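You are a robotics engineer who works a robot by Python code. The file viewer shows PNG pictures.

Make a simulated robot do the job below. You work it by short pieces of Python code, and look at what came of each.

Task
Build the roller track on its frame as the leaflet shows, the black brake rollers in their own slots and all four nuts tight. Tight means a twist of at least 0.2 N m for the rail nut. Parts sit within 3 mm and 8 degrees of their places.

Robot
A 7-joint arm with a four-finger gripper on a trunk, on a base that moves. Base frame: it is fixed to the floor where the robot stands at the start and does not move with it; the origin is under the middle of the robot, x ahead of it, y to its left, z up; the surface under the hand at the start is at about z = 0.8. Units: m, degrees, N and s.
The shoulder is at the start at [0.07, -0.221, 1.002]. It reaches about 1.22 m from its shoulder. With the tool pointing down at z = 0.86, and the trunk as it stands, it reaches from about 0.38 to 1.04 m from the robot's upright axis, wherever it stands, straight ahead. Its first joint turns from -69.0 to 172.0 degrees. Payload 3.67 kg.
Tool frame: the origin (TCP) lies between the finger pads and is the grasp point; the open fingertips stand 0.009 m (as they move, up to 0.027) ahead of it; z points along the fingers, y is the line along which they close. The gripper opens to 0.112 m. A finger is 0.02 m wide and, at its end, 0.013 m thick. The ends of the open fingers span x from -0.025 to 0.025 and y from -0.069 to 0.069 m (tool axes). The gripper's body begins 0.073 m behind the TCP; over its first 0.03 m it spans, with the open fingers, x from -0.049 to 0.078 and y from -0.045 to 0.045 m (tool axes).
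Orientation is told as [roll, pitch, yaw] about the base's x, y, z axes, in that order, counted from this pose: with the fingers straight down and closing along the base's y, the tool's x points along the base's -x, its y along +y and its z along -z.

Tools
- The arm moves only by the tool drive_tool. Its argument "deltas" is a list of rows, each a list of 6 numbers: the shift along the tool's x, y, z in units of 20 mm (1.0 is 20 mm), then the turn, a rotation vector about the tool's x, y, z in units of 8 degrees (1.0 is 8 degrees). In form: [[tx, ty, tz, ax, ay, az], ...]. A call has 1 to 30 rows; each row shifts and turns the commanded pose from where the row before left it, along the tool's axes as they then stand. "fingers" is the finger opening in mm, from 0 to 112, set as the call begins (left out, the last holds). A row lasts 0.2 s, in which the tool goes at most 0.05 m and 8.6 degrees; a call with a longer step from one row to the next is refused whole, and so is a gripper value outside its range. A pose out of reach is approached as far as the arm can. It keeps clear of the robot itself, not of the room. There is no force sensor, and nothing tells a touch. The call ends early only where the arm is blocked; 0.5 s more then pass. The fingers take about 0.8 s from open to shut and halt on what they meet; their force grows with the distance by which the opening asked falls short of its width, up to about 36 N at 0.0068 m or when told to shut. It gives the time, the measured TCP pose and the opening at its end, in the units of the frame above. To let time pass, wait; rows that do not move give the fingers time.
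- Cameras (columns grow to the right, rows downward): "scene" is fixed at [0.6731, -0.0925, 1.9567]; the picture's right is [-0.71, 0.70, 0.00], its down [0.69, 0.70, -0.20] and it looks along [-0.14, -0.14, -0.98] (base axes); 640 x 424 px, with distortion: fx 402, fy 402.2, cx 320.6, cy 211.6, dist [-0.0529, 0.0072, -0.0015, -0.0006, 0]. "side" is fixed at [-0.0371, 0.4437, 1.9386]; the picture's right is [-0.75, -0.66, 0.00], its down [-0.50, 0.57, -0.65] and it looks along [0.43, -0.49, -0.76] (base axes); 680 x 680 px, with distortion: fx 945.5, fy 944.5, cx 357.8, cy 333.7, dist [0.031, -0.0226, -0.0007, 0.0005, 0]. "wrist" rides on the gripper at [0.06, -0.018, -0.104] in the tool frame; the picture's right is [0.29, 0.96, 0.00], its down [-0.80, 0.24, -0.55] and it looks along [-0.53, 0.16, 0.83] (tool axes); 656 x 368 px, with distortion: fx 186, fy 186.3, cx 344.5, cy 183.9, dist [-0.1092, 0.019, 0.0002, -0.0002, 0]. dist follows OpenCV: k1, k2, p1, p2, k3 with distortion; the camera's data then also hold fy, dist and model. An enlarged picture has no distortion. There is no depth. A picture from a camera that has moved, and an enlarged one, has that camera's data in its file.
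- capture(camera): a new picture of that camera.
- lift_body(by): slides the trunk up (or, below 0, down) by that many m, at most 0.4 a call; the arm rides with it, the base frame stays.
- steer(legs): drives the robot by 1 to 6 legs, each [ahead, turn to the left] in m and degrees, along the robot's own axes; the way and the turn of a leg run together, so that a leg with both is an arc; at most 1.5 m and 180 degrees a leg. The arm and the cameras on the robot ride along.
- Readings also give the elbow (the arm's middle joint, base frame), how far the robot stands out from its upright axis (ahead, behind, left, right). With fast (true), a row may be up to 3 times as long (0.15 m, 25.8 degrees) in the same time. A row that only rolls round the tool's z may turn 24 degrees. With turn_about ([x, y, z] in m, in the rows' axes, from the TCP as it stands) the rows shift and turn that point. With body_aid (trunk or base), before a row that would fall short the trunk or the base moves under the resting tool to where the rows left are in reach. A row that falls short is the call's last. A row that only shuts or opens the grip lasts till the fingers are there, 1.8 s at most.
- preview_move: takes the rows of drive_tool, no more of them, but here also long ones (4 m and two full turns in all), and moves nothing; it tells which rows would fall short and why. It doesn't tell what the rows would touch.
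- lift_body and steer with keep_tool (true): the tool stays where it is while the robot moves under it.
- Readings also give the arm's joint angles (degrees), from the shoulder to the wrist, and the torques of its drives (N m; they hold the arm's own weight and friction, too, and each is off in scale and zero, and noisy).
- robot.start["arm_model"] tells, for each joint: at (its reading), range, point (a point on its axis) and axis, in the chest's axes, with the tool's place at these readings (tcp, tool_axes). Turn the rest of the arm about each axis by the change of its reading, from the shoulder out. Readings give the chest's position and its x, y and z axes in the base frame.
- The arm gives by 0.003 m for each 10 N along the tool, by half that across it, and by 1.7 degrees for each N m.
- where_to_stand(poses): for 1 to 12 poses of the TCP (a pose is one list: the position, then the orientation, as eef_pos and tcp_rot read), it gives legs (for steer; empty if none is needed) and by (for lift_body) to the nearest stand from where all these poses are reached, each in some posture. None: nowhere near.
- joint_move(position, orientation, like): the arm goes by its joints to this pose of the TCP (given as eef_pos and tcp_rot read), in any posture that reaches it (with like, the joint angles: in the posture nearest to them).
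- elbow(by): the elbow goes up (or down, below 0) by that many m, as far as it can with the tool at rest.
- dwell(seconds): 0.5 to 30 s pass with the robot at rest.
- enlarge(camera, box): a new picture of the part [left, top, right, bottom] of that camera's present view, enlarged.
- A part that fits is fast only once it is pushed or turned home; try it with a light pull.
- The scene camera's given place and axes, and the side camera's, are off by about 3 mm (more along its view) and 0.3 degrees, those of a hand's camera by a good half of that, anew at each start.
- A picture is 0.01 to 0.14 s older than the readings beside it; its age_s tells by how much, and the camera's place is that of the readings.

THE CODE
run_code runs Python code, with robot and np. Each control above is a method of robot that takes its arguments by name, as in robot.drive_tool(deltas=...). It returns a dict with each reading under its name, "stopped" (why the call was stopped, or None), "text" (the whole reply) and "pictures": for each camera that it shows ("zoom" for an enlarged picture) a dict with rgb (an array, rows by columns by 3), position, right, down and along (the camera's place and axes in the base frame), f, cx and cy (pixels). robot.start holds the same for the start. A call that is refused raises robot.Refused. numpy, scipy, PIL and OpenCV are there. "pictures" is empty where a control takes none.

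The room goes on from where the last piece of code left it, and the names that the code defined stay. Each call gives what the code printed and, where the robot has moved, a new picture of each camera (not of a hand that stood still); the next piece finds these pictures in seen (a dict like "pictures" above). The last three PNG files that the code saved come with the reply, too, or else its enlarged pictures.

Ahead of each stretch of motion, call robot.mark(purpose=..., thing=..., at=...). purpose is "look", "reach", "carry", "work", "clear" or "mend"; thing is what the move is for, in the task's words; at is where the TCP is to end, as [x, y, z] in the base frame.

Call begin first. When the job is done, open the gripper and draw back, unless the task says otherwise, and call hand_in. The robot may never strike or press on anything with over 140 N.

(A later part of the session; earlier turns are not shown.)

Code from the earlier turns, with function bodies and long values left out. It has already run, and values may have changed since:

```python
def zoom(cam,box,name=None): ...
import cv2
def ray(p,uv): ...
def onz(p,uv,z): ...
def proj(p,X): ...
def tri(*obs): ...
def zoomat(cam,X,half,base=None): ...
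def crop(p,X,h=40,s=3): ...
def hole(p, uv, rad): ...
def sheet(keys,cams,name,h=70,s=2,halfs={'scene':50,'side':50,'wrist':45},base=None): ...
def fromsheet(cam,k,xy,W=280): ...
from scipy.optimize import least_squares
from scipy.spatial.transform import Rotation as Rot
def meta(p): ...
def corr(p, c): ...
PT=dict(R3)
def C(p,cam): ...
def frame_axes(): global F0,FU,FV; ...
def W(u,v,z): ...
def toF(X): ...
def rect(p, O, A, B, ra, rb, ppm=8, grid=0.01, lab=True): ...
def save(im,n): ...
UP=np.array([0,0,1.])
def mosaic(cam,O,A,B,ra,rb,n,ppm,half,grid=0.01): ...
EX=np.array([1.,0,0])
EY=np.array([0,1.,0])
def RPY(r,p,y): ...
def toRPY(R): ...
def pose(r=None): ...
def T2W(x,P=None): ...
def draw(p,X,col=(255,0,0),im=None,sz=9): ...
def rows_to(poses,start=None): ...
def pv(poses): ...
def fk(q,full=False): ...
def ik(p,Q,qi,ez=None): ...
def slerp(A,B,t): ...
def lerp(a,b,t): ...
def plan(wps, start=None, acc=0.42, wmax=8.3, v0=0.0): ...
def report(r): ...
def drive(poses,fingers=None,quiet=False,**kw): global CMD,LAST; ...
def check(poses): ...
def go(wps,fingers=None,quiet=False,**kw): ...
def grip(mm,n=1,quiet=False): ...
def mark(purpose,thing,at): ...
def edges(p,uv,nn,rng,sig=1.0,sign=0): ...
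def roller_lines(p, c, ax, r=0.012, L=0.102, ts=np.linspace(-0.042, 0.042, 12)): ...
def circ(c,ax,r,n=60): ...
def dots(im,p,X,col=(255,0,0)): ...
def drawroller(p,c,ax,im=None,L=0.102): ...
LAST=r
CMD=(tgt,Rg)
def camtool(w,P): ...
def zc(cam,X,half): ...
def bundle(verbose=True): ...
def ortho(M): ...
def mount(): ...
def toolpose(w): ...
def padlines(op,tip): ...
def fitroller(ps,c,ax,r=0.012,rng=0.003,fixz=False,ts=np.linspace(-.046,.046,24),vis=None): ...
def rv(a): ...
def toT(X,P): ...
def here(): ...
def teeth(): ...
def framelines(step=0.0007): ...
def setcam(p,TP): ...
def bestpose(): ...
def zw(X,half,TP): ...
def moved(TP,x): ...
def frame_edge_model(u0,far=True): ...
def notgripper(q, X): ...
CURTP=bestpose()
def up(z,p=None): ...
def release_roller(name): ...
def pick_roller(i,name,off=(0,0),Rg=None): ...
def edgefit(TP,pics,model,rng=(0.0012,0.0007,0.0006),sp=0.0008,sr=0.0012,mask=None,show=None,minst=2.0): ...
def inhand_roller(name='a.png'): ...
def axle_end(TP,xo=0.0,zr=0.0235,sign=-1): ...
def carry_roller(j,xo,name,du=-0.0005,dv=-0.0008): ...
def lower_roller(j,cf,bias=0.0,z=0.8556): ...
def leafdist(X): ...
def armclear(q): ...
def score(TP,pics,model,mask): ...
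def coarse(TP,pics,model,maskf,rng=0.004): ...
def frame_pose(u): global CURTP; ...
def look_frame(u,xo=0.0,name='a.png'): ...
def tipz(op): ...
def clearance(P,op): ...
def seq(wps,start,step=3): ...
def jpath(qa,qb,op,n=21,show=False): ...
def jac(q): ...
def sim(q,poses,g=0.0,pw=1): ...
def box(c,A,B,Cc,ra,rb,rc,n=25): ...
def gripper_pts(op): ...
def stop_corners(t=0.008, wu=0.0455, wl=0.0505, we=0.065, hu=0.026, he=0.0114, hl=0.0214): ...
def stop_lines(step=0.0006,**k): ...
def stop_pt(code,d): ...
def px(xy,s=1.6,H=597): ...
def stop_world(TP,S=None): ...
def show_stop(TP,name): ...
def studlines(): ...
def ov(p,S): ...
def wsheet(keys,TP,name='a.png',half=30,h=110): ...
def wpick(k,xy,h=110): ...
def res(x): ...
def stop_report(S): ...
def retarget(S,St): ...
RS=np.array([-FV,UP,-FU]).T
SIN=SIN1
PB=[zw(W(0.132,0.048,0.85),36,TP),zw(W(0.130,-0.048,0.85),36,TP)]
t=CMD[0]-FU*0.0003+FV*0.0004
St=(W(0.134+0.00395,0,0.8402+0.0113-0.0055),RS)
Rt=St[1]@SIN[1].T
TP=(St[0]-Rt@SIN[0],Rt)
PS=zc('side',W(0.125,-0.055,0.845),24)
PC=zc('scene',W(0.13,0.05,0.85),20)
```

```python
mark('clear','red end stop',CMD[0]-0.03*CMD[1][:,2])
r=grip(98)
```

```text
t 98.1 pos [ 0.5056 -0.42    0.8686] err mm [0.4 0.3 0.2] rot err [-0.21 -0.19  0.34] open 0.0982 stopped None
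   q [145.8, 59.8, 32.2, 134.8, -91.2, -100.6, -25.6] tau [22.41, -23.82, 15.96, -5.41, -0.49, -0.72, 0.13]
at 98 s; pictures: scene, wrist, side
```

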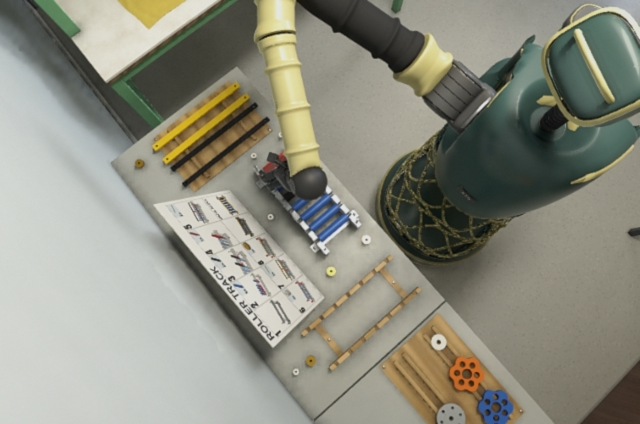

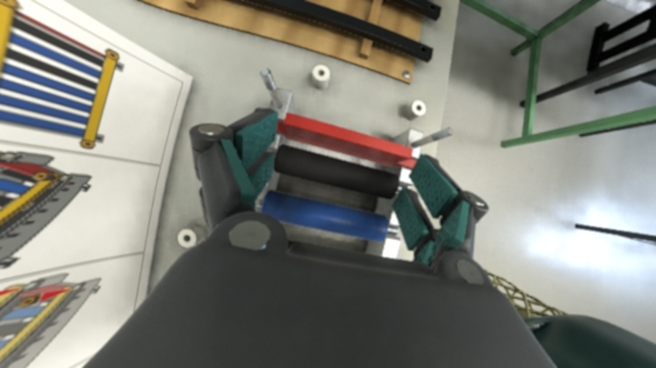

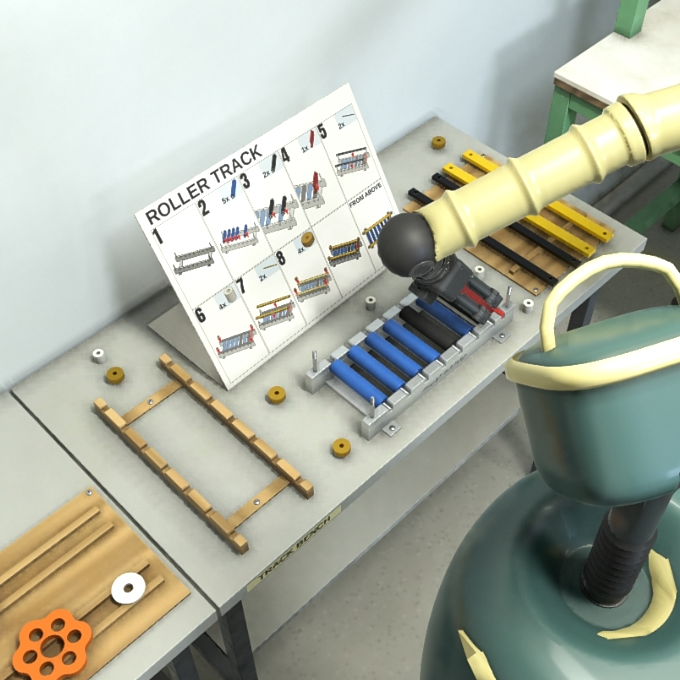

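```python
St=(W(0.134+0.00395,0,0.8277+0.0113),RS)
PS=zc('side',W(0.125,-0.055,0.84),28); save(ov(PS,St),'b.png')
PC=zc('scene',W(0.13,0.05,0.845),20); save(cv2.resize(ov(PC,St),None,fx=1.4,fy=1.4,interpolation=cv2.INTER_CUBIC),'c.png')
def barpose(k):
    a,b=PT[k+'f'],PT[k+'n']; d=a-b; return (a+b)/2,np.degrees(np.arctan2(d[1],d[0]))
for k in ('b2','b1','y2','y1'): print(k,toF(barpose(k)[0]),barpose(k)[1])
c,yw=barpose('b2')
w0=[(CMD[0]-0.02*CMD[1][:,2]+UP*0.025,None,0,0.015)]
p0=plan(w0)
w1=[(W(0.10,0.0,0.95),slerp(CMD[1],RPY(0,0,yw),0.15),0.03),(up(0.94,c),RPY(0,0,yw),(0.05,0.04)),(up(0.862,c),None,0,0.03)]
p1=plan(w1,start=p0[-1]); print(len(p1),pv(p0+p1))
for P in p0+p1: print(toF(P[0]),clearance(P,0.098))
```

```text
b2 [0.2651 0.0901 0.8195] -3.847966003548399
b1 [0.3258 0.0879 0.8195] -3.9916899691661163
y2 [0.3625 0.0902 0.8195] -3.074240700315807
y1 [0.4154 0.09   0.8195] -3.8016992399723692
16 every row is in reach
[ 0.1034 -0.0022  0.876 ] low 0.849 leaf 0.101 wall 0.313
[ 0.0998 -0.0022  0.8891] low 0.862 leaf 0.108 wall 0.313
[ 0.0961 -0.0021  0.9022] low 0.875 leaf 0.114 wall 0.313
[ 0.094  -0.0021  0.9098] low 0.883 leaf 0.118 wall 0.313
[ 0.0947 -0.0019  0.9142] low 0.887 leaf 0.120 wall 0.312
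[ 0.097 -0.001  0.927] low 0.899 leaf 0.126 wall 0.308
[0.1041 0.0025 0.9408] low 0.912 leaf 0.130 wall 0.302
[0.1159 0.0087 0.9476] low 0.918 leaf 0.129 wall 0.295
[0.1311 0.017  0.9481] low 0.918 leaf 0.124 wall 0.285
[0.1472 0.0258 0.9471] low 0.917 leaf 0.119 wall 0.272
[0.1633 0.0346 0.9462] low 0.917 leaf 0.117 wall 0.261
[0.1794 0.0434 0.9452] low 0.917 leaf 0.120 wall 0.253
[0.1955 0.0521 0.9442] low 0.917 leaf 0.126 wall 0.248
[0.2116 0.0609 0.9432] low 0.919 leaf 0.134 wall 0.244
[0.2277 0.0697 0.942 ] low 0.920 leaf 0.122 wall 0.241
[0.2438 0.0785 0.9376] low 0.918 leaf 0.109 wall 0.239
[0.2592 0.0869 0.9243] low 0.908 leaf 0.094 wall 0.238
[0.2651 0.0901 0.8961] low 0.881 leaf 0.079 wall 0.239
[0.2651 0.0901 0.8709] low 0.856 leaf 0.067 wall 0.239
[0.2651 0.0901 0.862 ] low 0.847 leaf 0.064 wall 0.239
at 98 s; pictures: scene, wrist, side, b.png, c.png
```

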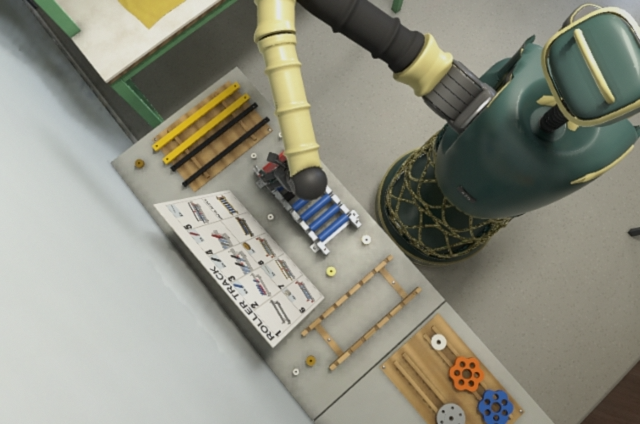

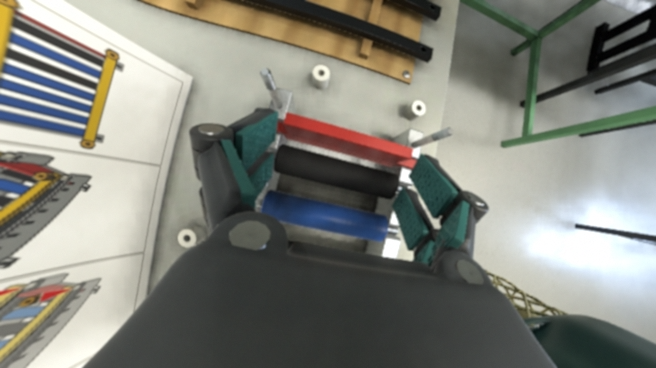

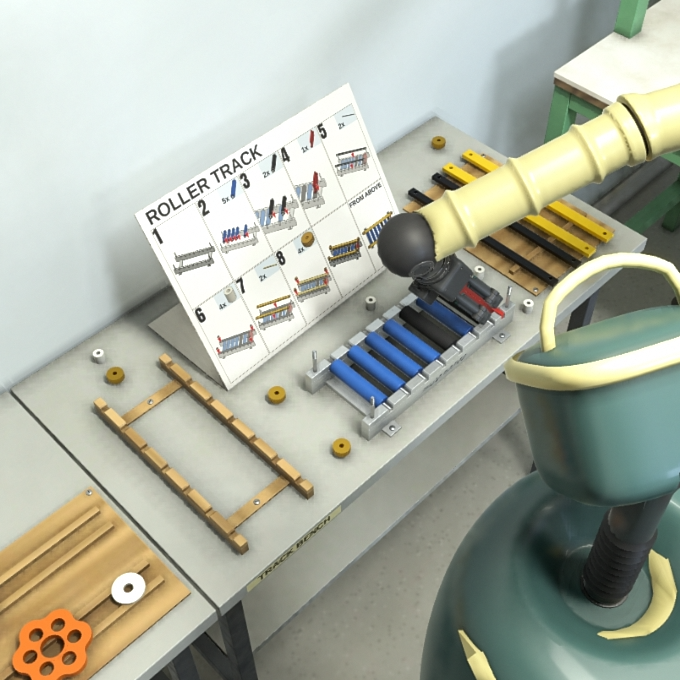

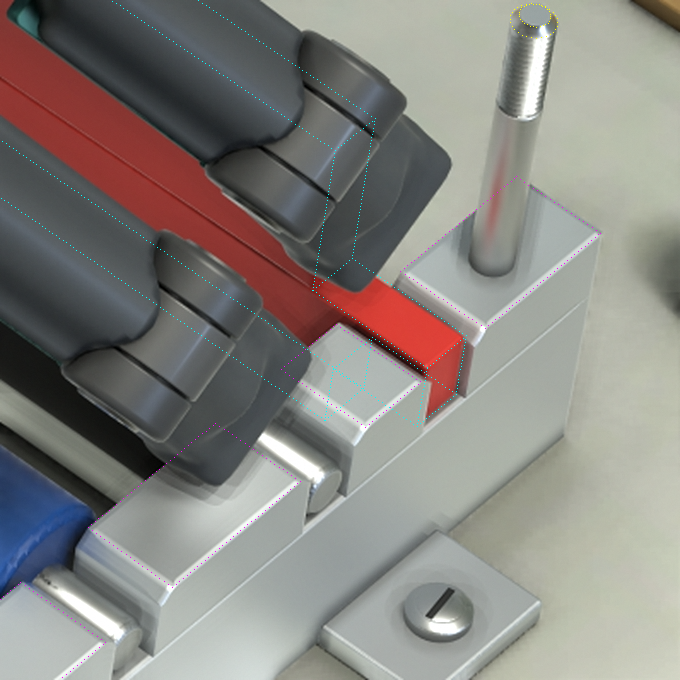

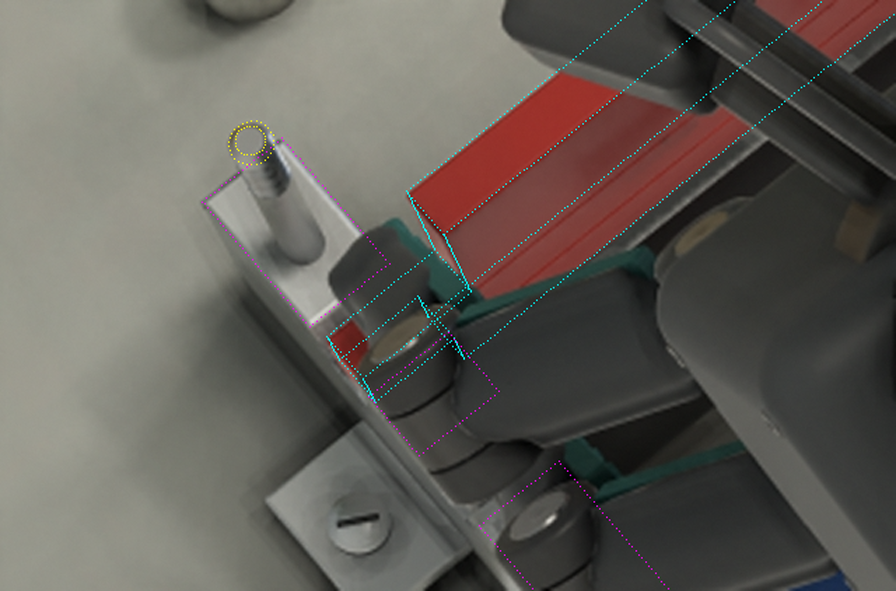

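```python
drive(p0,quiet=True)
c,yw=barpose('b2'); cc=c+FU*0.001-FV*0.002
mark('reach','black bar',up(0.841,c))
w1=[(W(0.10,0.0,0.95),slerp(CMD[1],RPY(0,0,yw),0.15),0.03),(up(0.94,cc),RPY(0,0,yw),(0.05,0.04)),(up(0.858,cc),None,0,0.03)]
r=go(w1,fingers=24); print(r['elbow'])
```

```text
t 103.1 pos [ 0.5867 -0.5867  0.8592] err mm [ 1.9 -0.3  1.2] rot err [-0.11 -0.09  0.25] open 0.0235 stopped None
   q [150.9, 84.5, 34.3, 109.8, -83.9, -93.1, 26.4] tau [19.32, -37.08, 20.89, -2.68, -0.17, 0.05, 0.12]
[0.1307, -0.7371, 1.0518]
at 103 s; pictures: scene, wrist, side
```

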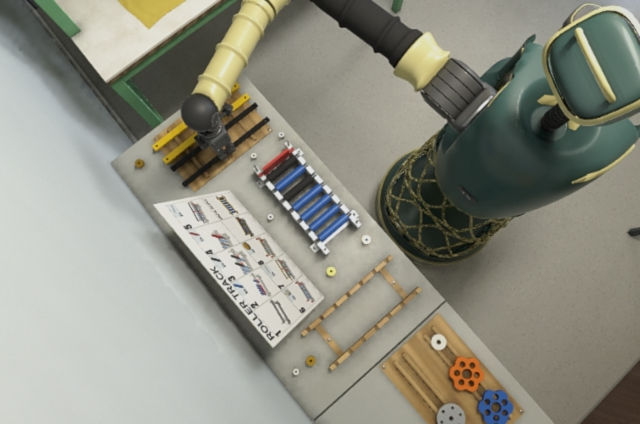

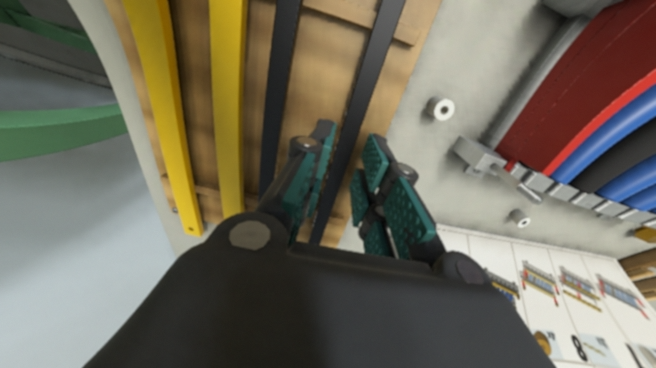

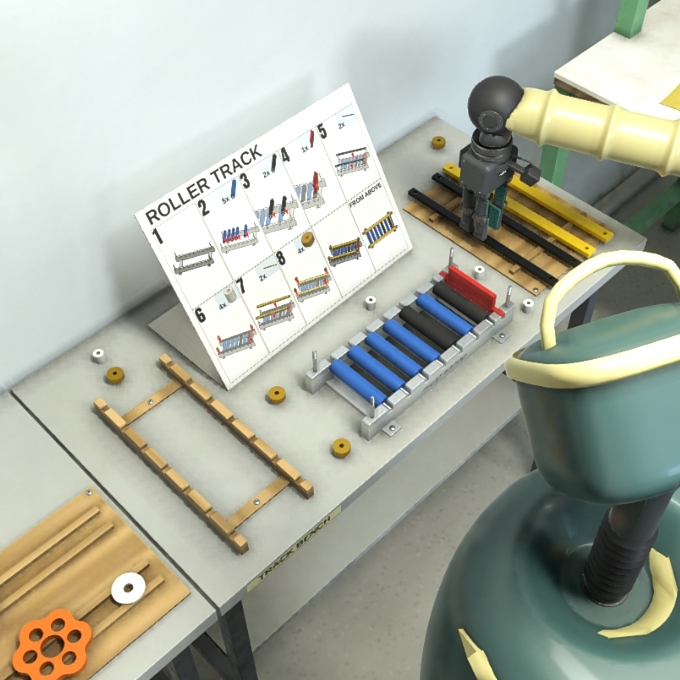

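```python
def ring_model(c,radii,n=28):
    E=[]
    for r_ in radii:
        for a in np.linspace(0,2*np.pi,n,endpoint=False):
            d=np.array([np.cos(a),np.sin(a),0]); E.append((c+d*r_,d,np.cross(UP,d)))
    return E
BW={'b':0.007,'y':0.010}; BT=0.008
def bar_frame(k):
    a,b=PT[k+'f'],PT[k+'n']; d=(a-b)/np.linalg.norm(a-b); return (a+b)/2,np.array([d,np.cross(UP,d),UP]).T
def bar_model(S,hw,cam,ss):
    E=[]; cl=toT(cam,S)
    for sy in (1,-1):
        z=-BT+.0003 if sy*cl[1]>hw else -.0003
        for s_ in ss: E.append((T2W([s_,sy*hw,z],S),S[1][:,1]*sy,S[1][:,0]))
    return E
def bar_lines(S,hw,step=0.001,L=0.158):
    X=box(np.zeros(3),EX,EY,UP,(-L,L),(-hw,hw),(-BT,0),int(2*L/step))
    X=np.r_[X,circ(np.array([.15,0,0]),UP,.0035,50),circ(np.array([-.15,0,0]),UP,.0035,50)]
    return T2W(X,S)
def M_(E): return [np.array(z) for z in zip(*E)]
def hidden_mask(extra=None):
    poly=np.array(extra or [(318,115),(340,118),(335,175),(322,235),(345,235),(352,165),(368,128),(392,135),(420,165),(445,245),(656,300),(656,368),(0,368),(0,300),(205,235),(250,208),(285,135)],np.float32)
    def f(q,X):
        uv=proj(setcam(seen['wrist'],CURTP),X); d=(X-CURTP[0])@CURTP[1][:,2]
        return np.array([cv2.pointPolygonTest(poly,(float(a),float(b)),False)<0 for a,b in uv])
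    return f
def fit_at_bars(bars,spacers,name='a.png'):
    global CURTP
    here(); CURTP=bestpose(); camp=setcam(seen['wrist'],CURTP)['position']; E=[]; pics=[]
    for k in spacers: E+=ring_model(PT[k],(0.0085,0.0033)); pics.append(zw(PT[k],45,CURTP))
    for k in bars: E+=bar_model(bar_frame(k),BW[k[0]],camp,np.arange(-0.085,0.08,0.005))
    pics+=[zw(T2W([0.05,-0.03,0.04],CURTP),110,CURTP),zw(T2W([0.03,-0.11,0.04],CURTP),110,CURTP)]
    M=M_(E); mk=hidden_mask(); T0=coarse(CURTP,pics,M,mk)
    TP=edgefit(T0,pics,M,rng=(0.001,0.0007,0.0006),mask=mk,sp=0.0015)
    ims=[]
    for p in pics:
        q=setcam(p,TP); im=dots(p['rgb'].copy(),q,M[0],(255,0,255))
        for k in bars: dots(im,q,bar_lines(bar_frame(k),BW[k[0]],0.002),(0,255,255))
        ims.append(cv2.resize(im,(656,370)))
    if len(ims)%2: ims.append(ims[0]*0)
    save(np.vstack([np.hstack(ims[i:i+2]) for i in range(0,len(ims),2)]),name)
    return TP
TP=fit_at_bars(['b2','b1','y2','y1'],['spB','spC'])
print(toT(TP[0],bar_frame('b2')), np.degrees(Rot.from_matrix(TP[1]@RPY(0,0,barpose('b2')[1]).T).as_rotvec()))
```

```text
cam-pose minus cmd mm [2.09 1.95 0.13] rot [-0.1  -0.15  0.14]  reading minus cam [-0.22 -2.21  1.07]
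edgefit n 324 med 0.230 minus cmd: frame mm [-0.94  3.6   0.63] rot [-0.12 -0.11  0.15]
[ 0.0016 -0.0001  0.0391] [-0.1164 -0.1078  0.1527]
at 103 s; pictures: a.png
```

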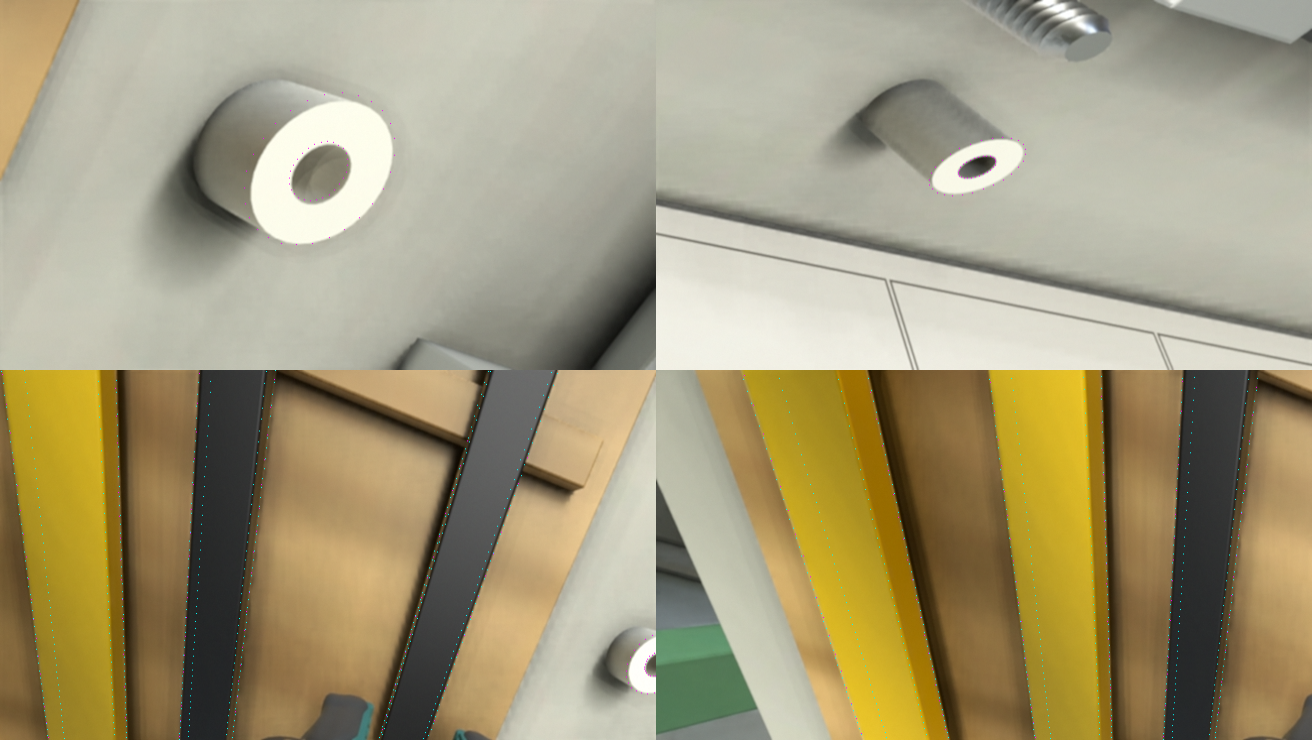

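```python
def correct_to(TP,Pt):
    # command that takes the tool from its measured pose TP to Pt
    return CMD[0]+(Pt[0]-TP[0]), Pt[1]@TP[1].T@CMD[1]
c,yw=barpose('b2'); g=correct_to(TP,(up(0.8410,c+FV*0.0002),RPY(0,0,yw)))
go([(up(g[0][2]+0.010,g[0]),g[1],0.004,0.008),(g[0],None,0,0.006)])
r=grip(7)
```

```text
t 104.1 pos [ 0.5869 -0.5857  0.8406] err mm [3.5 0.6 0.2] rot err [-0.22 -0.2   0.4 ] open 0.0235 stopped None
   q [150.1, 85.1, 33.4, 110.3, -84.9, -91.7, 26.5] tau [18.62, -37.01, 21.2, -2.0, -0.11, 0.02, 0.22]
t 104.7 pos [ 0.5834 -0.5854  0.8409] err mm [-0.   0.9  0.5] rot err [-0.12 -0.21  0.4 ] open 0.0142 stopped None
   q [150.2, 85.2, 33.4, 110.3, -84.9, -91.8, 26.5] tau [19.05, -37.21, 21.09, -2.01, -0.09, 0.02, 0.17]
at 105 s; pictures: scene, wrist, side
```

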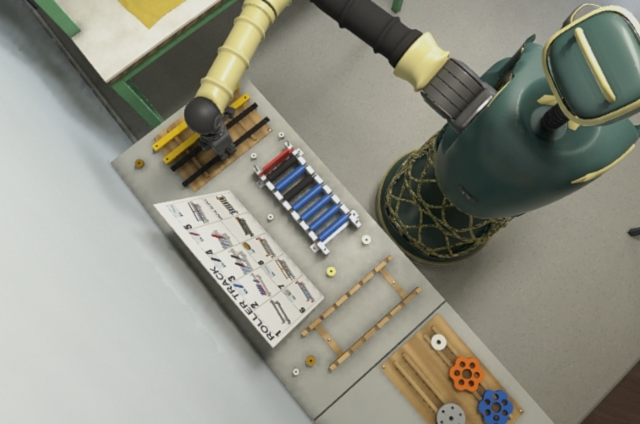

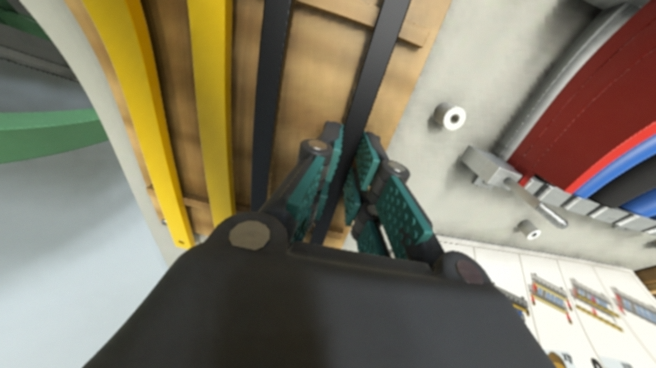

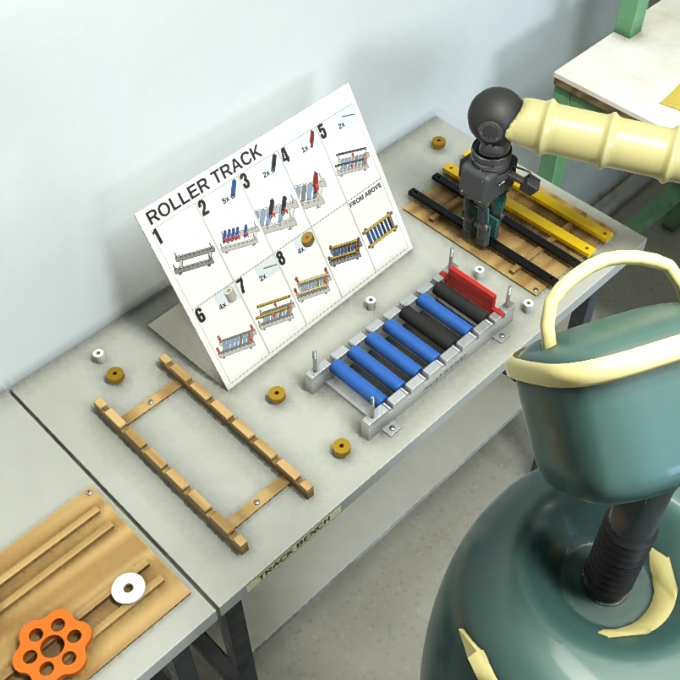

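```python
def box_sil(S,hw,cam,L=0.158,ss=None,bev=0.00015):
    cl=toT(cam,S); lo=np.array([-L,-hw,-BT])+bev; hi=np.array([L,hw,0])-bev; E=[]
    vis=lambda ax,sd: cl[ax]>hi[ax] if sd else cl[ax]<lo[ax]
    for ax in range(3):
        a,b=[i for i in range(3) if i!=ax]
        for sa in (0,1):
            for sb in (0,1):
                if vis(a,sa)!=vis(b,sb):
                    ts=(np.r_[np.arange(-L+.002,-L+.04,.002),np.arange(L-.04,L-.001,.002)] if ss is None else ss) if ax==0 else np.linspace(lo[ax]+.0012,hi[ax]-.0012,9 if ax==1 else 5)
                    for t in ts:
                        X=np.zeros(3); X[ax]=t; X[a]=(lo,hi)[sa][a]; X[b]=(lo,hi)[sb][b]
                        N=np.zeros(3); N[a]=2*sa-1; N[b]=2*sb-1; T=np.eye(3)[ax]
                        E.append((X,N/np.sqrt(2),T))
    return M_(E)
def fit_body(S,views,rngs=(0.0025,0.001,0.0006),sp=(0.003,0.003,0.001),sr=(0.003,0.003,0.01),minst=2.0):
    # views: (picture, model function); priors in the body's own axes
    def mv(x): return S[0]+S[1]@x[:3],S[1]@Rot.from_rotvec(x[3:]).as_matrix()
    x=np.zeros(6)
    for rg in rngs:
        Sx=mv(x); D=[]
        for p,mf in views:
            Xl,N,T=mf(Sx,p); X=T2W(Xl,Sx); uv=proj(p,X); n=proj(p,X+N@Sx[1].T*1e-3)-uv; t=proj(p,X+T@Sx[1].T*1e-3)-uv
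            t/=np.linalg.norm(t,axis=1)[:,None]; n-=t*(n*t).sum(1)[:,None]; n/=np.linalg.norm(n,axis=1)[:,None]
            k=p['f']/((X-p['position'])@p['along'])*1e-3
            H,Wd=p['rgb'].shape[:2]; i=np.where((uv[:,0]>8)&(uv[:,0]<Wd-8)&(uv[:,1]>8)&(uv[:,1]<H-8))[0]
            if not len(i): continue
            R_=max(2,np.median(k[i])*1e3*rg); o,st=edges(p,uv[i],n[i],R_); g=(st>minst)&(np.abs(o)<R_-.3); i=i[g]
            if len(i): D.append((p,Xl[i],uv[i]+o[g][:,None]*n[i],n[i],k[i]))
        def raw(x): return np.concatenate([((np.atleast_2d(proj(p,T2W(Xl,mv(x))))-m)*n).sum(1)/k for p,Xl,m,n,k in D])
        def res(x):
            R=raw(x)/(.2*rg/.0006); return np.r_[np.sign(R)*np.sqrt(np.log1p(R*R))*.6,x[:3]/np.array(sp),x[3:]/np.array(sr)]
        s=least_squares(res,x,x_scale=1e-3); x=s.x
    sd_=np.sqrt(np.diag(np.linalg.inv(s.jac.T@s.jac)))
    print('body fit n',len(s.fun)-6,'med %.3f'%np.median(np.abs(raw(x))),'shift',np.round(x[:3]*1e3,2),'turn',np.round(np.degrees(x[3:]),2),'sd',np.round(sd_[:3]*1e3,2),np.round(np.degrees(sd_[3:]),2))
    return mv(x)
def bar_views(S,which,half={'side':30,'scene':24}):
    return [zc(cam,T2W([e*0.143,0,-0.004],S),half[cam]) for cam,e in which]
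def show_bar(S,hw,ps,name='a.png',extra=None,L=0.158):
    ims=[]
    for p in ps:
        im=dots(p['rgb'].copy(),p,bar_lines(S,hw,0.0006,L),(0,255,255))
        if extra is not None: dots(im,p,extra,(255,0,255))
        h=im.shape[0]; im=im[max(0,h//2-212):h//2+212,:640]; ims.append(cv2.copyMakeBorder(im,0,424-im.shape[0],0,640-im.shape[1],cv2.BORDER_CONSTANT))
    if len(ims)%2: ims.append(ims[0]*0)
    save(np.vstack([np.hstack(ims[i:i+2]) for i in range(0,len(ims),2)]),name)
def ring_only(keys): return [e for k in keys for e in ring_model(PT[k],(0.0081,0.0033))]
import inspect
def fit_at_bars(bars,spacers,name='a.png'):
    global CURTP
    here(); CURTP=bestpose(); camp=setcam(seen['wrist'],CURTP)['position']; E=ring_only(spacers); pics=[zw(PT[k],45,CURTP) for k in spacers]
    for k in bars: E+=bar_model(bar_frame(k),BW[k[0]],camp,np.arange(-0.085,0.08,0.005))
    pics+=[zw(T2W([0.05,-0.03,0.04],CURTP),110,CURTP),zw(T2W([0.03,-0.11,0.04],CURTP),110,CURTP)]
    M=M_(E); mk=hidden_mask(); T0=coarse(CURTP,pics,M,mk,0.0048)
    TP=edgefit(T0,pics,M,rng=(0.001,0.0007,0.0006),mask=mk,sp=0.0015); ims=[]
    for p in pics:
        q=setcam(p,TP); im=dots(p['rgb'].copy(),q,M[0],(255,0,255))
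        for k in bars: dots(im,q,bar_lines(bar_frame(k),BW[k[0]],0.002),(0,255,255))
        ims.append(cv2.resize(im,(656,370)))
    if len(ims)%2: ims.append(ims[0]*0)
    save(np.vstack([np.hstack(ims[i:i+2]) for i in range(0,len(ims),2)]),name)
    return TP
TP=fit_at_bars(['b1','y2','y1'],['spB','spC'],'b.png')
S=bar_frame('b2'); ps=bar_views(S,[('side',1),('side',-1),('scene',1),('scene',-1)])
S=fit_body(S,[(p,lambda S_,p_:box_sil(S_,0.007,p_['position'])) for p in ps]); show_bar(S,0.007,ps)
BIN=(toT(S[0],TP),TP[1].T@S[1]); print(BIN[0]*1e3,np.degrees(BIN[1]))
```

```text
cam-pose minus cmd mm [ 1.71  0.64 -0.3 ] rot [-0.09 -0.17  0.32]  reading minus cam [-1.75  0.24  0.83]
edgefit n 245 med 0.076 minus cmd: frame mm [-0.29  2.76 -0.24] rot [-0.08 -0.14  0.28]
body fit n 172 med 0.108 shift [-2.66 -0.6  -0.06] turn [-0.01 -0.01  0.22] sd [0.18 0.13 0.19] [0.17 0.07 0.05]
[ 2.0366  0.0395 20.6739] [[-57.2957   0.0942  -0.0196]
 [  0.0942  57.2957   0.0463]
 [  0.0178   0.0463 -57.2958]]
at 105 s; pictures: b.png, a.png
```

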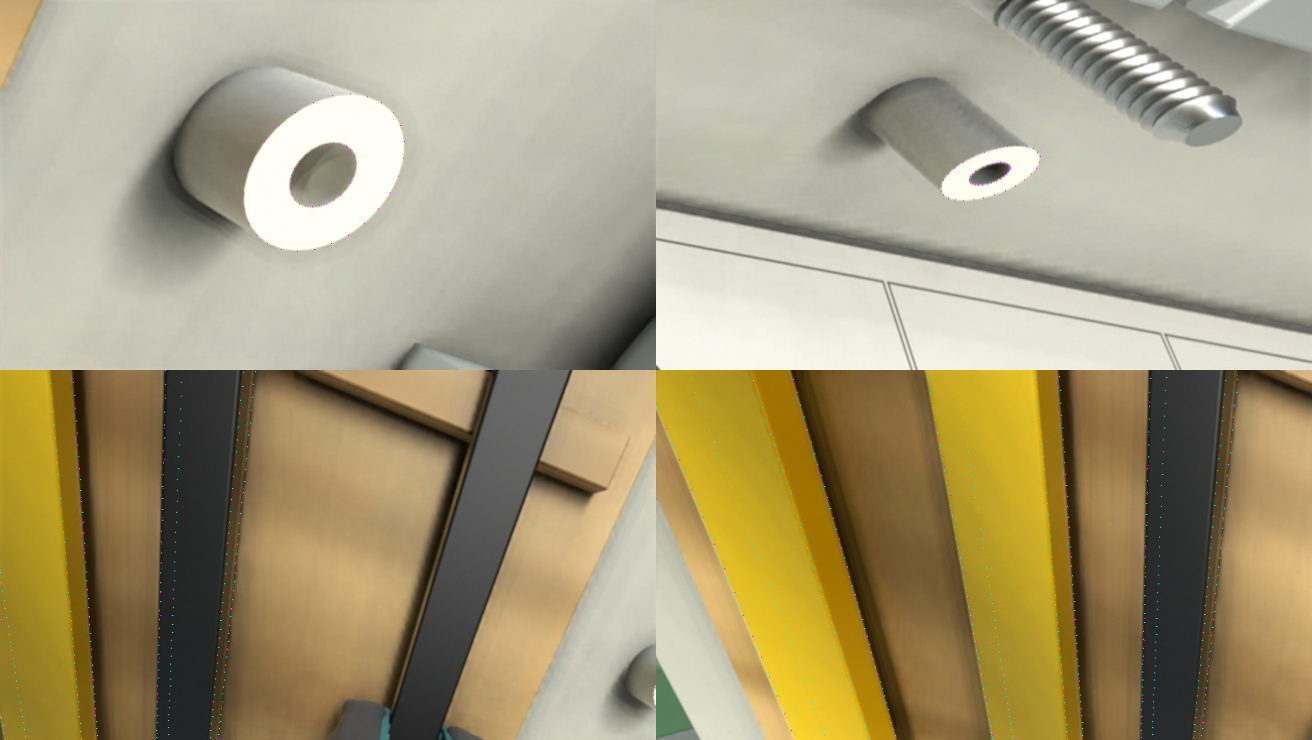

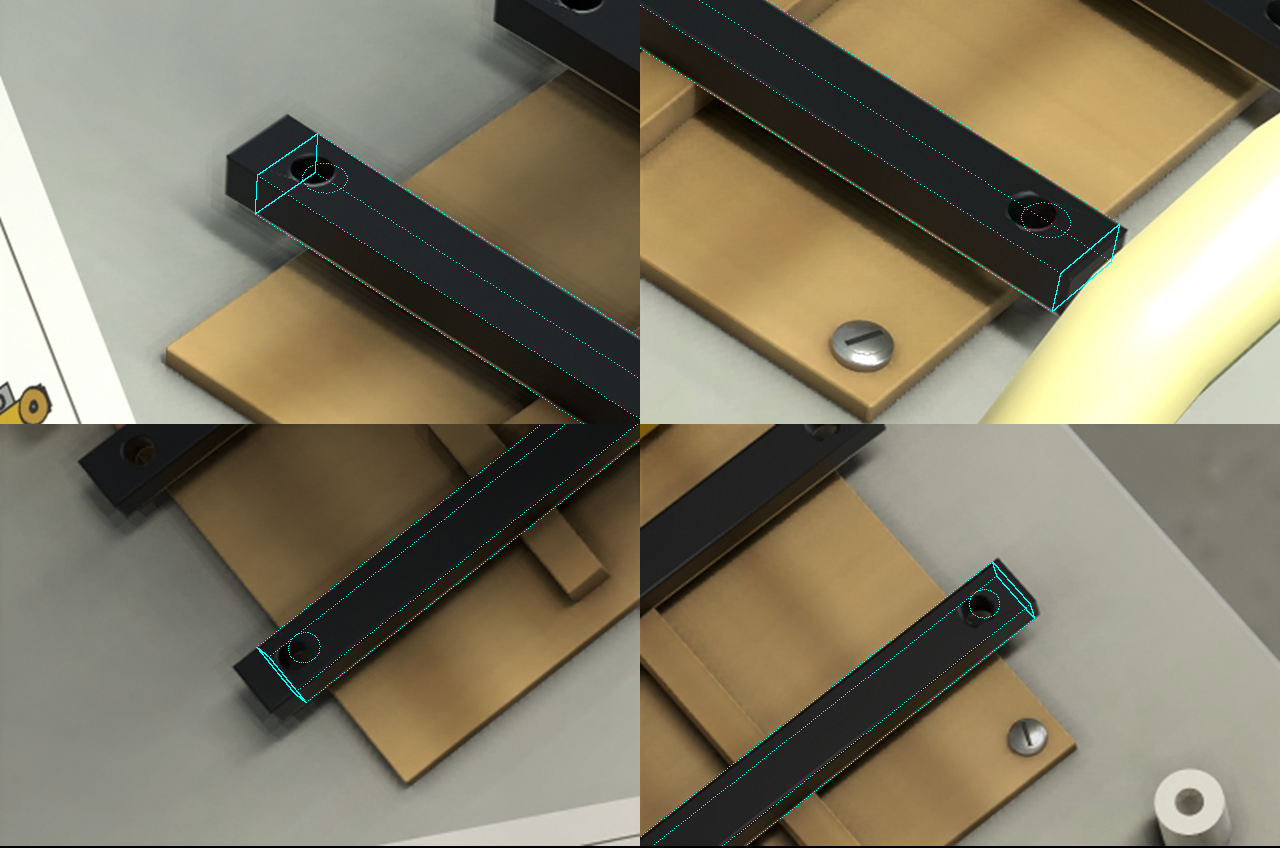

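```python
BL=0.162
def fit_bar(S,hw,which,name='a.png',extra=None,**k):
    ps=bar_views(S,which)
    S=fit_body(S,[(p,lambda S_,p_:box_sil(S_,hw,p_['position'],BL)) for p in ps],**k); show_bar(S,hw,ps,name,extra,BL); return S
ALL4=[('side',1),('side',-1),('scene',1),('scene',-1)]
S=fit_bar(bar_frame('b2'),0.007,ALL4)
BIN=(toT(S[0],TP),TP[1].T@S[1]); print(BIN[0]*1e3,np.degrees(BIN[1]))
def body_world(P,B): return T2W(B[0],P),P[1]@B[1]
def tool_for(St,B): R=St[1]@B[1].T; return St[0]-R@B[0],R
RBAR=np.array([FU,FV,UP]).T
ARM=dict(p=FU*0.0+FV*0.0022,r=np.array([-0.05,-0.05,0.15]))
def cmd_for(P): return P[0]-ARM['p'],rv(-ARM['r'])@P[1]
def bar_path(v,B,zb=0.8853+0.004):
    t=cmd_for(tool_for((W(0,v,zb+BT),RBAR),B)); z=t[0][2]+0.018
    mid=W(0.20,0.055+0.2*v,z)
    return [(up(CMD[0][2]+0.012),None,0,0.01),(up(z),None,(0.04,0.03)),(mid,slerp(CMD[1],t[1],0.42),0.06),(up(z,t[0]),t[1],(0.03,0.012)),(t[0],None,0,0.01)]
wp=bar_path(0.059,BIN); ps=plan(wp); print(len(ps),check(ps))
for P in ps:
    X=bar_lines(body_world(P,BIN),0.007,0.01,BL); st=min(np.linalg.norm((X-PT[k])[:,:2],axis=1).min() for k in ('stFR','stNR','stFL','stNL'))
    print(toF(P[0]),round(toRPY(P[1])[2]),'bar low %.3f leaf %.3f stud %.3f'%(X[:,2].min(),leafdist(X).min(),st),clearance(P,0.014))
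```

```text
body fit n 214 med 0.174 shift [-0.21 -0.27  0.39] turn [ 0.01 -0.03  0.23] sd [0.08 0.1  0.13] [0.17 0.05 0.04]
[-0.4134  0.3694 20.2268] [[-57.2957   0.1065  -0.0027]
 [  0.1065  57.2957   0.0272]
 [  0.0009   0.0272 -57.2958]]
16 every row is in reach
[0.266  0.0867 0.8478] -4 bar low 0.819 leaf 0.092 stud 0.108 low 0.821 leaf 0.089 wall 0.242
[0.266  0.0867 0.8606] -4 bar low 0.832 leaf 0.092 stud 0.108 low 0.834 leaf 0.093 wall 0.242
[0.266  0.0867 0.891 ] -4 bar low 0.862 leaf 0.092 stud 0.108 low 0.864 leaf 0.102 wall 0.242
[0.2571 0.084  0.9277] -9 bar low 0.899 leaf 0.093 stud 0.086 low 0.901 leaf 0.111 wall 0.244
[0.2427 0.0797 0.9351] -17 bar low 0.907 leaf 0.096 stud 0.050 low 0.908 leaf 0.109 wall 0.243
[0.228  0.0753 0.9355] -26 bar low 0.907 leaf 0.098 stud 0.015 low 0.908 leaf 0.105 wall 0.243
[0.2109 0.0714 0.9355] -34 bar low 0.907 leaf 0.097 stud 0.007 low 0.908 leaf 0.102 wall 0.244
[0.19   0.0681 0.9355] -42 bar low 0.907 leaf 0.094 stud 0.019 low 0.908 leaf 0.100 wall 0.246
[0.1649 0.0654 0.9355] -50 bar low 0.907 leaf 0.090 stud 0.002 low 0.908 leaf 0.099 wall 0.249
[0.1351 0.0634 0.9355] -59 bar low 0.907 leaf 0.086 stud 0.007 low 0.908 leaf 0.102 wall 0.252
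[0.1034 0.0618 0.9355] -67 bar low 0.907 leaf 0.087 stud 0.017 low 0.908 leaf 0.105 wall 0.257
[0.0716 0.0602 0.9355] -75 bar low 0.907 leaf 0.092 stud 0.020 low 0.908 leaf 0.108 wall 0.263
[0.0399 0.0585 0.9355] -84 bar low 0.907 leaf 0.104 stud 0.013 low 0.908 leaf 0.112 wall 0.269
[0.0127 0.0571 0.9341] -91 bar low 0.906 leaf 0.118 stud 0.004 low 0.907 leaf 0.115 wall 0.272
[-0.0003  0.0564  0.925 ] -94 bar low 0.897 leaf 0.122 stud 0.001 low 0.898 leaf 0.112 wall 0.272
[-0.0004  0.0564  0.9175] -94 bar low 0.889 leaf 0.118 stud 0.001 low 0.890 leaf 0.108 wall 0.272
at 105 s; pictures: scene, wrist, side, a.png
```

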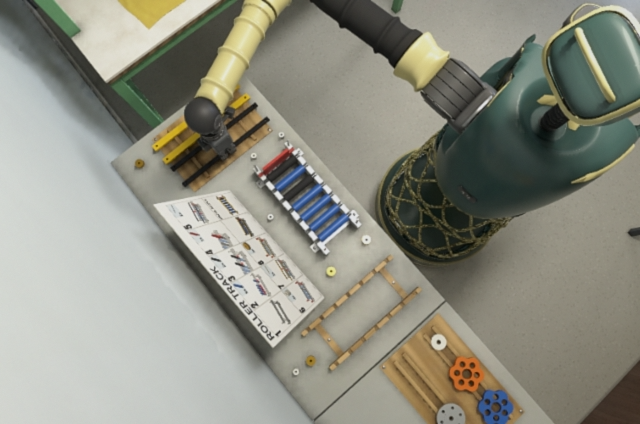

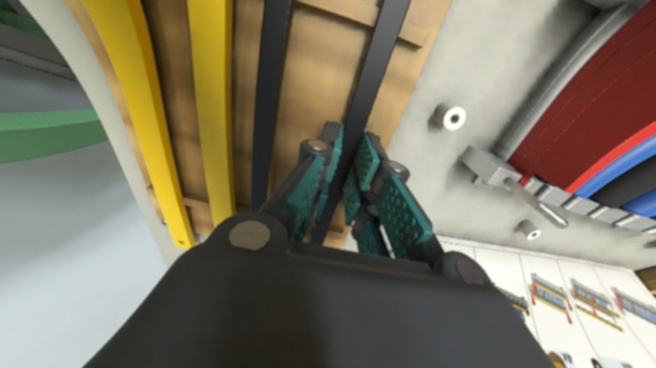

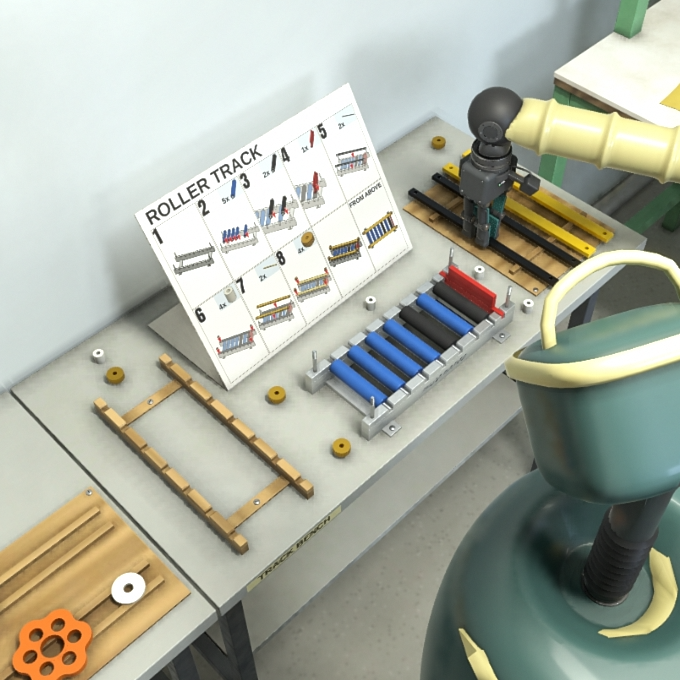

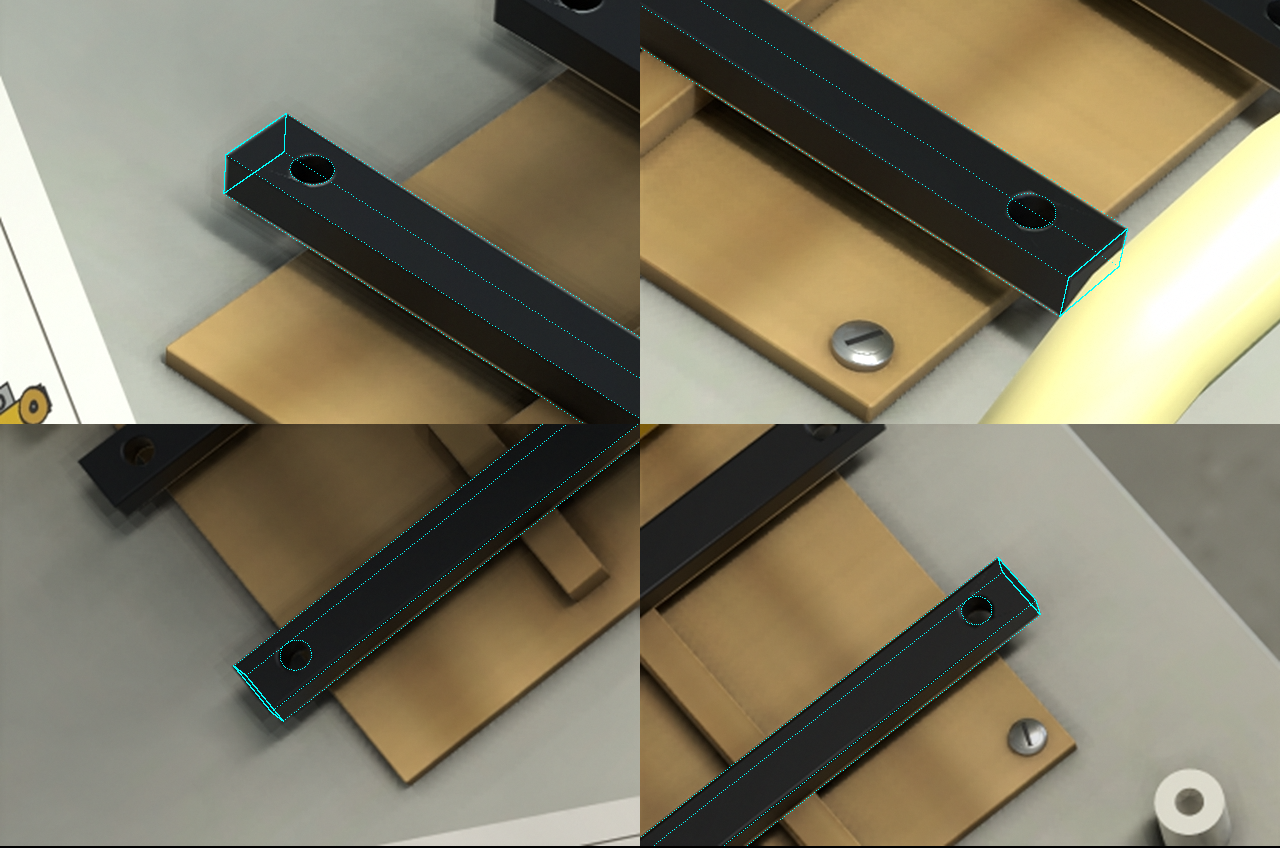

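```python
BIN=(np.array([-0.0004,0.0001,0.0204]),BIN[1])
mark('carry','black bar',W(0,0.059,0.871))
r=go(bar_path(0.059,BIN)); print(r['elbow'])
```

```text
t 108.4 pos [ 0.5708 -0.3178  0.9187] err mm [-0.2  0.7  1. ] rot err [-0.15 -0.02  0.12] open 0.0142 stopped None
   q [148.9, 59.2, 37.5, 124.9, -67.1, -77.4, 143.8] tau [25.53, -24.15, 17.71, -7.21, -0.22, 0.17, 0.26]
[0.2425, -0.6577, 1.2336]
at 108 s; pictures: scene, wrist, side
```

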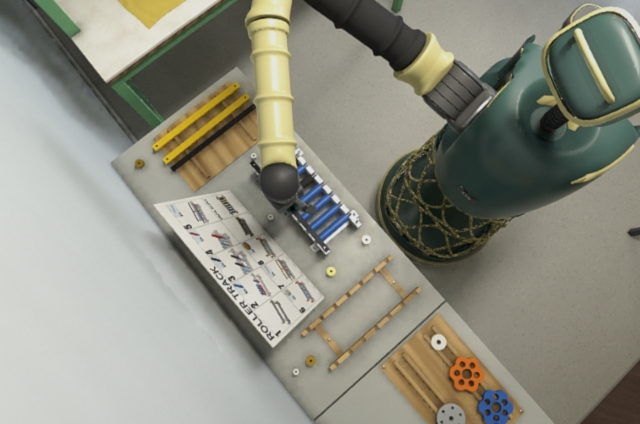

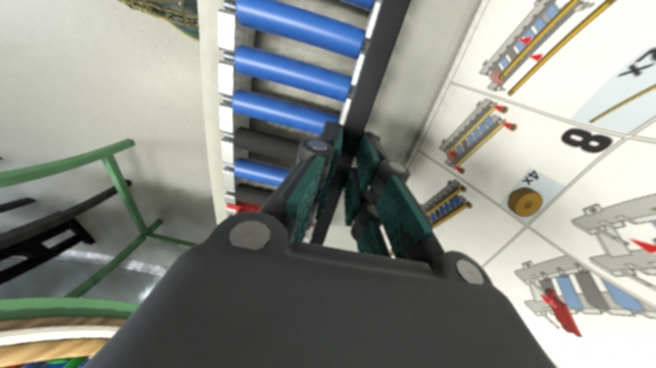

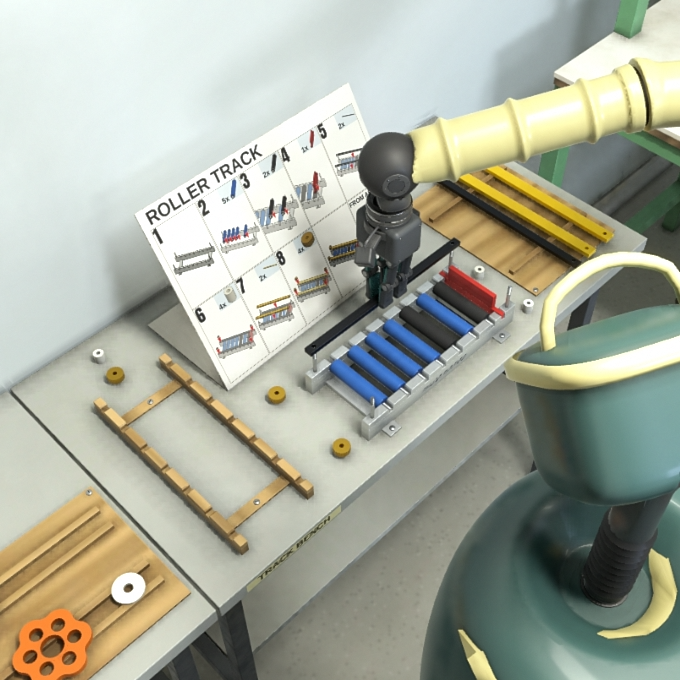

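```python
def holes_report(S,far=True):
    out=[]
    for e,k in ((1,'stFR' if far else 'stNR'),(-1,'stFL' if far else 'stNL')):
        d=toF(T2W([e*.15,0,-BT],S))-toF(PT[k]); out.append(d); print(k,'hole minus stud mm (u,v,z)',np.round(d*1e3,2))
    return out
St=(W(0,0.059,0.8893+BT+0.001),RBAR)
S=fit_bar(St,0.007,ALL4,extra=studlines()); d=holes_report(S)
```

```text
body fit n 213 med 0.090 shift [-0.31  0.17 -1.85] turn [ 0.01 -0.09  0.01] sd [0.07 0.04 0.09] [0.17 0.03 0.01]
stFR hole minus stud mm (u,v,z) [-0.39  0.09  3.43]
stFL hole minus stud mm (u,v,z) [-0.22  0.03  2.95]
at 108 s; pictures: a.png
```

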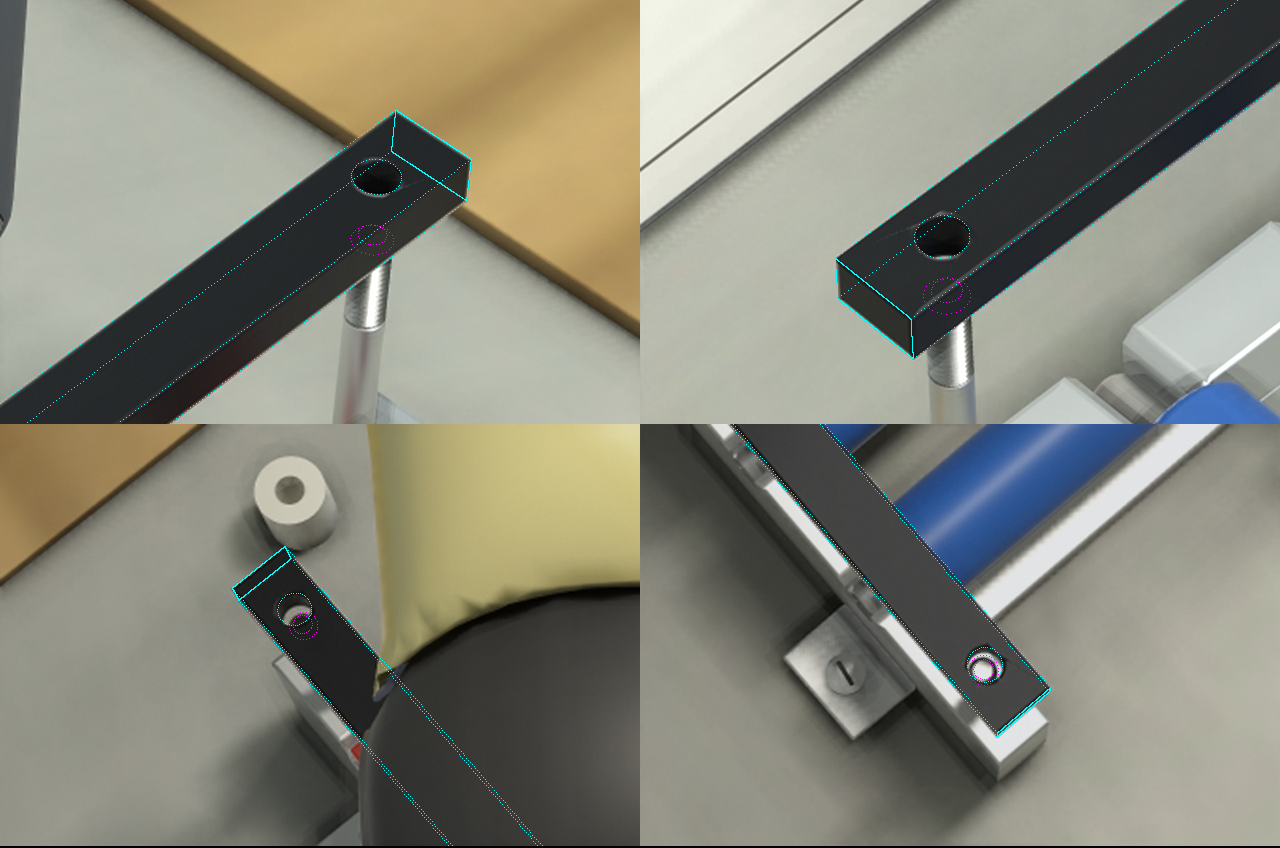

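```python
def bar_align(S,d,gain=0.8,dz=-0.009):
    m=(d[0]+d[1])/2; yaw=(d[0][1]-d[1][1])/0.3; pit=(d[0][2]-d[1][2])/0.3
    R=Rot.from_rotvec(-gain*yaw*UP+gain*pit*FV).as_matrix()
    p=CMD[0]-gain*(FU*m[0]+FV*m[1]); R=R@CMD[1]
    return [(up(p[2]-0.001,p),R,0.001,0.003),(up(p[2]+dz,p),None,0,0.003)]
print('tau before',LAST['joint torques'])
r=go(bar_align(S,d))
```

```text
tau before [25.53, -24.15, 17.71, -7.21, -0.22, 0.17, 0.26]
t 109.6 pos [ 0.5712 -0.3174  0.91  ] err mm [0.3 1.3 1.3] rot err [-0.23 -0.11  0.23] open 0.0142 stopped None
   q [147.8, 59.6, 37.8, 125.2, -68.1, -77.0, 144.2] tau [25.63, -23.62, 17.92, -7.04, -0.23, 0.1, 0.12]
at 110 s; pictures: scene, wrist, side
```

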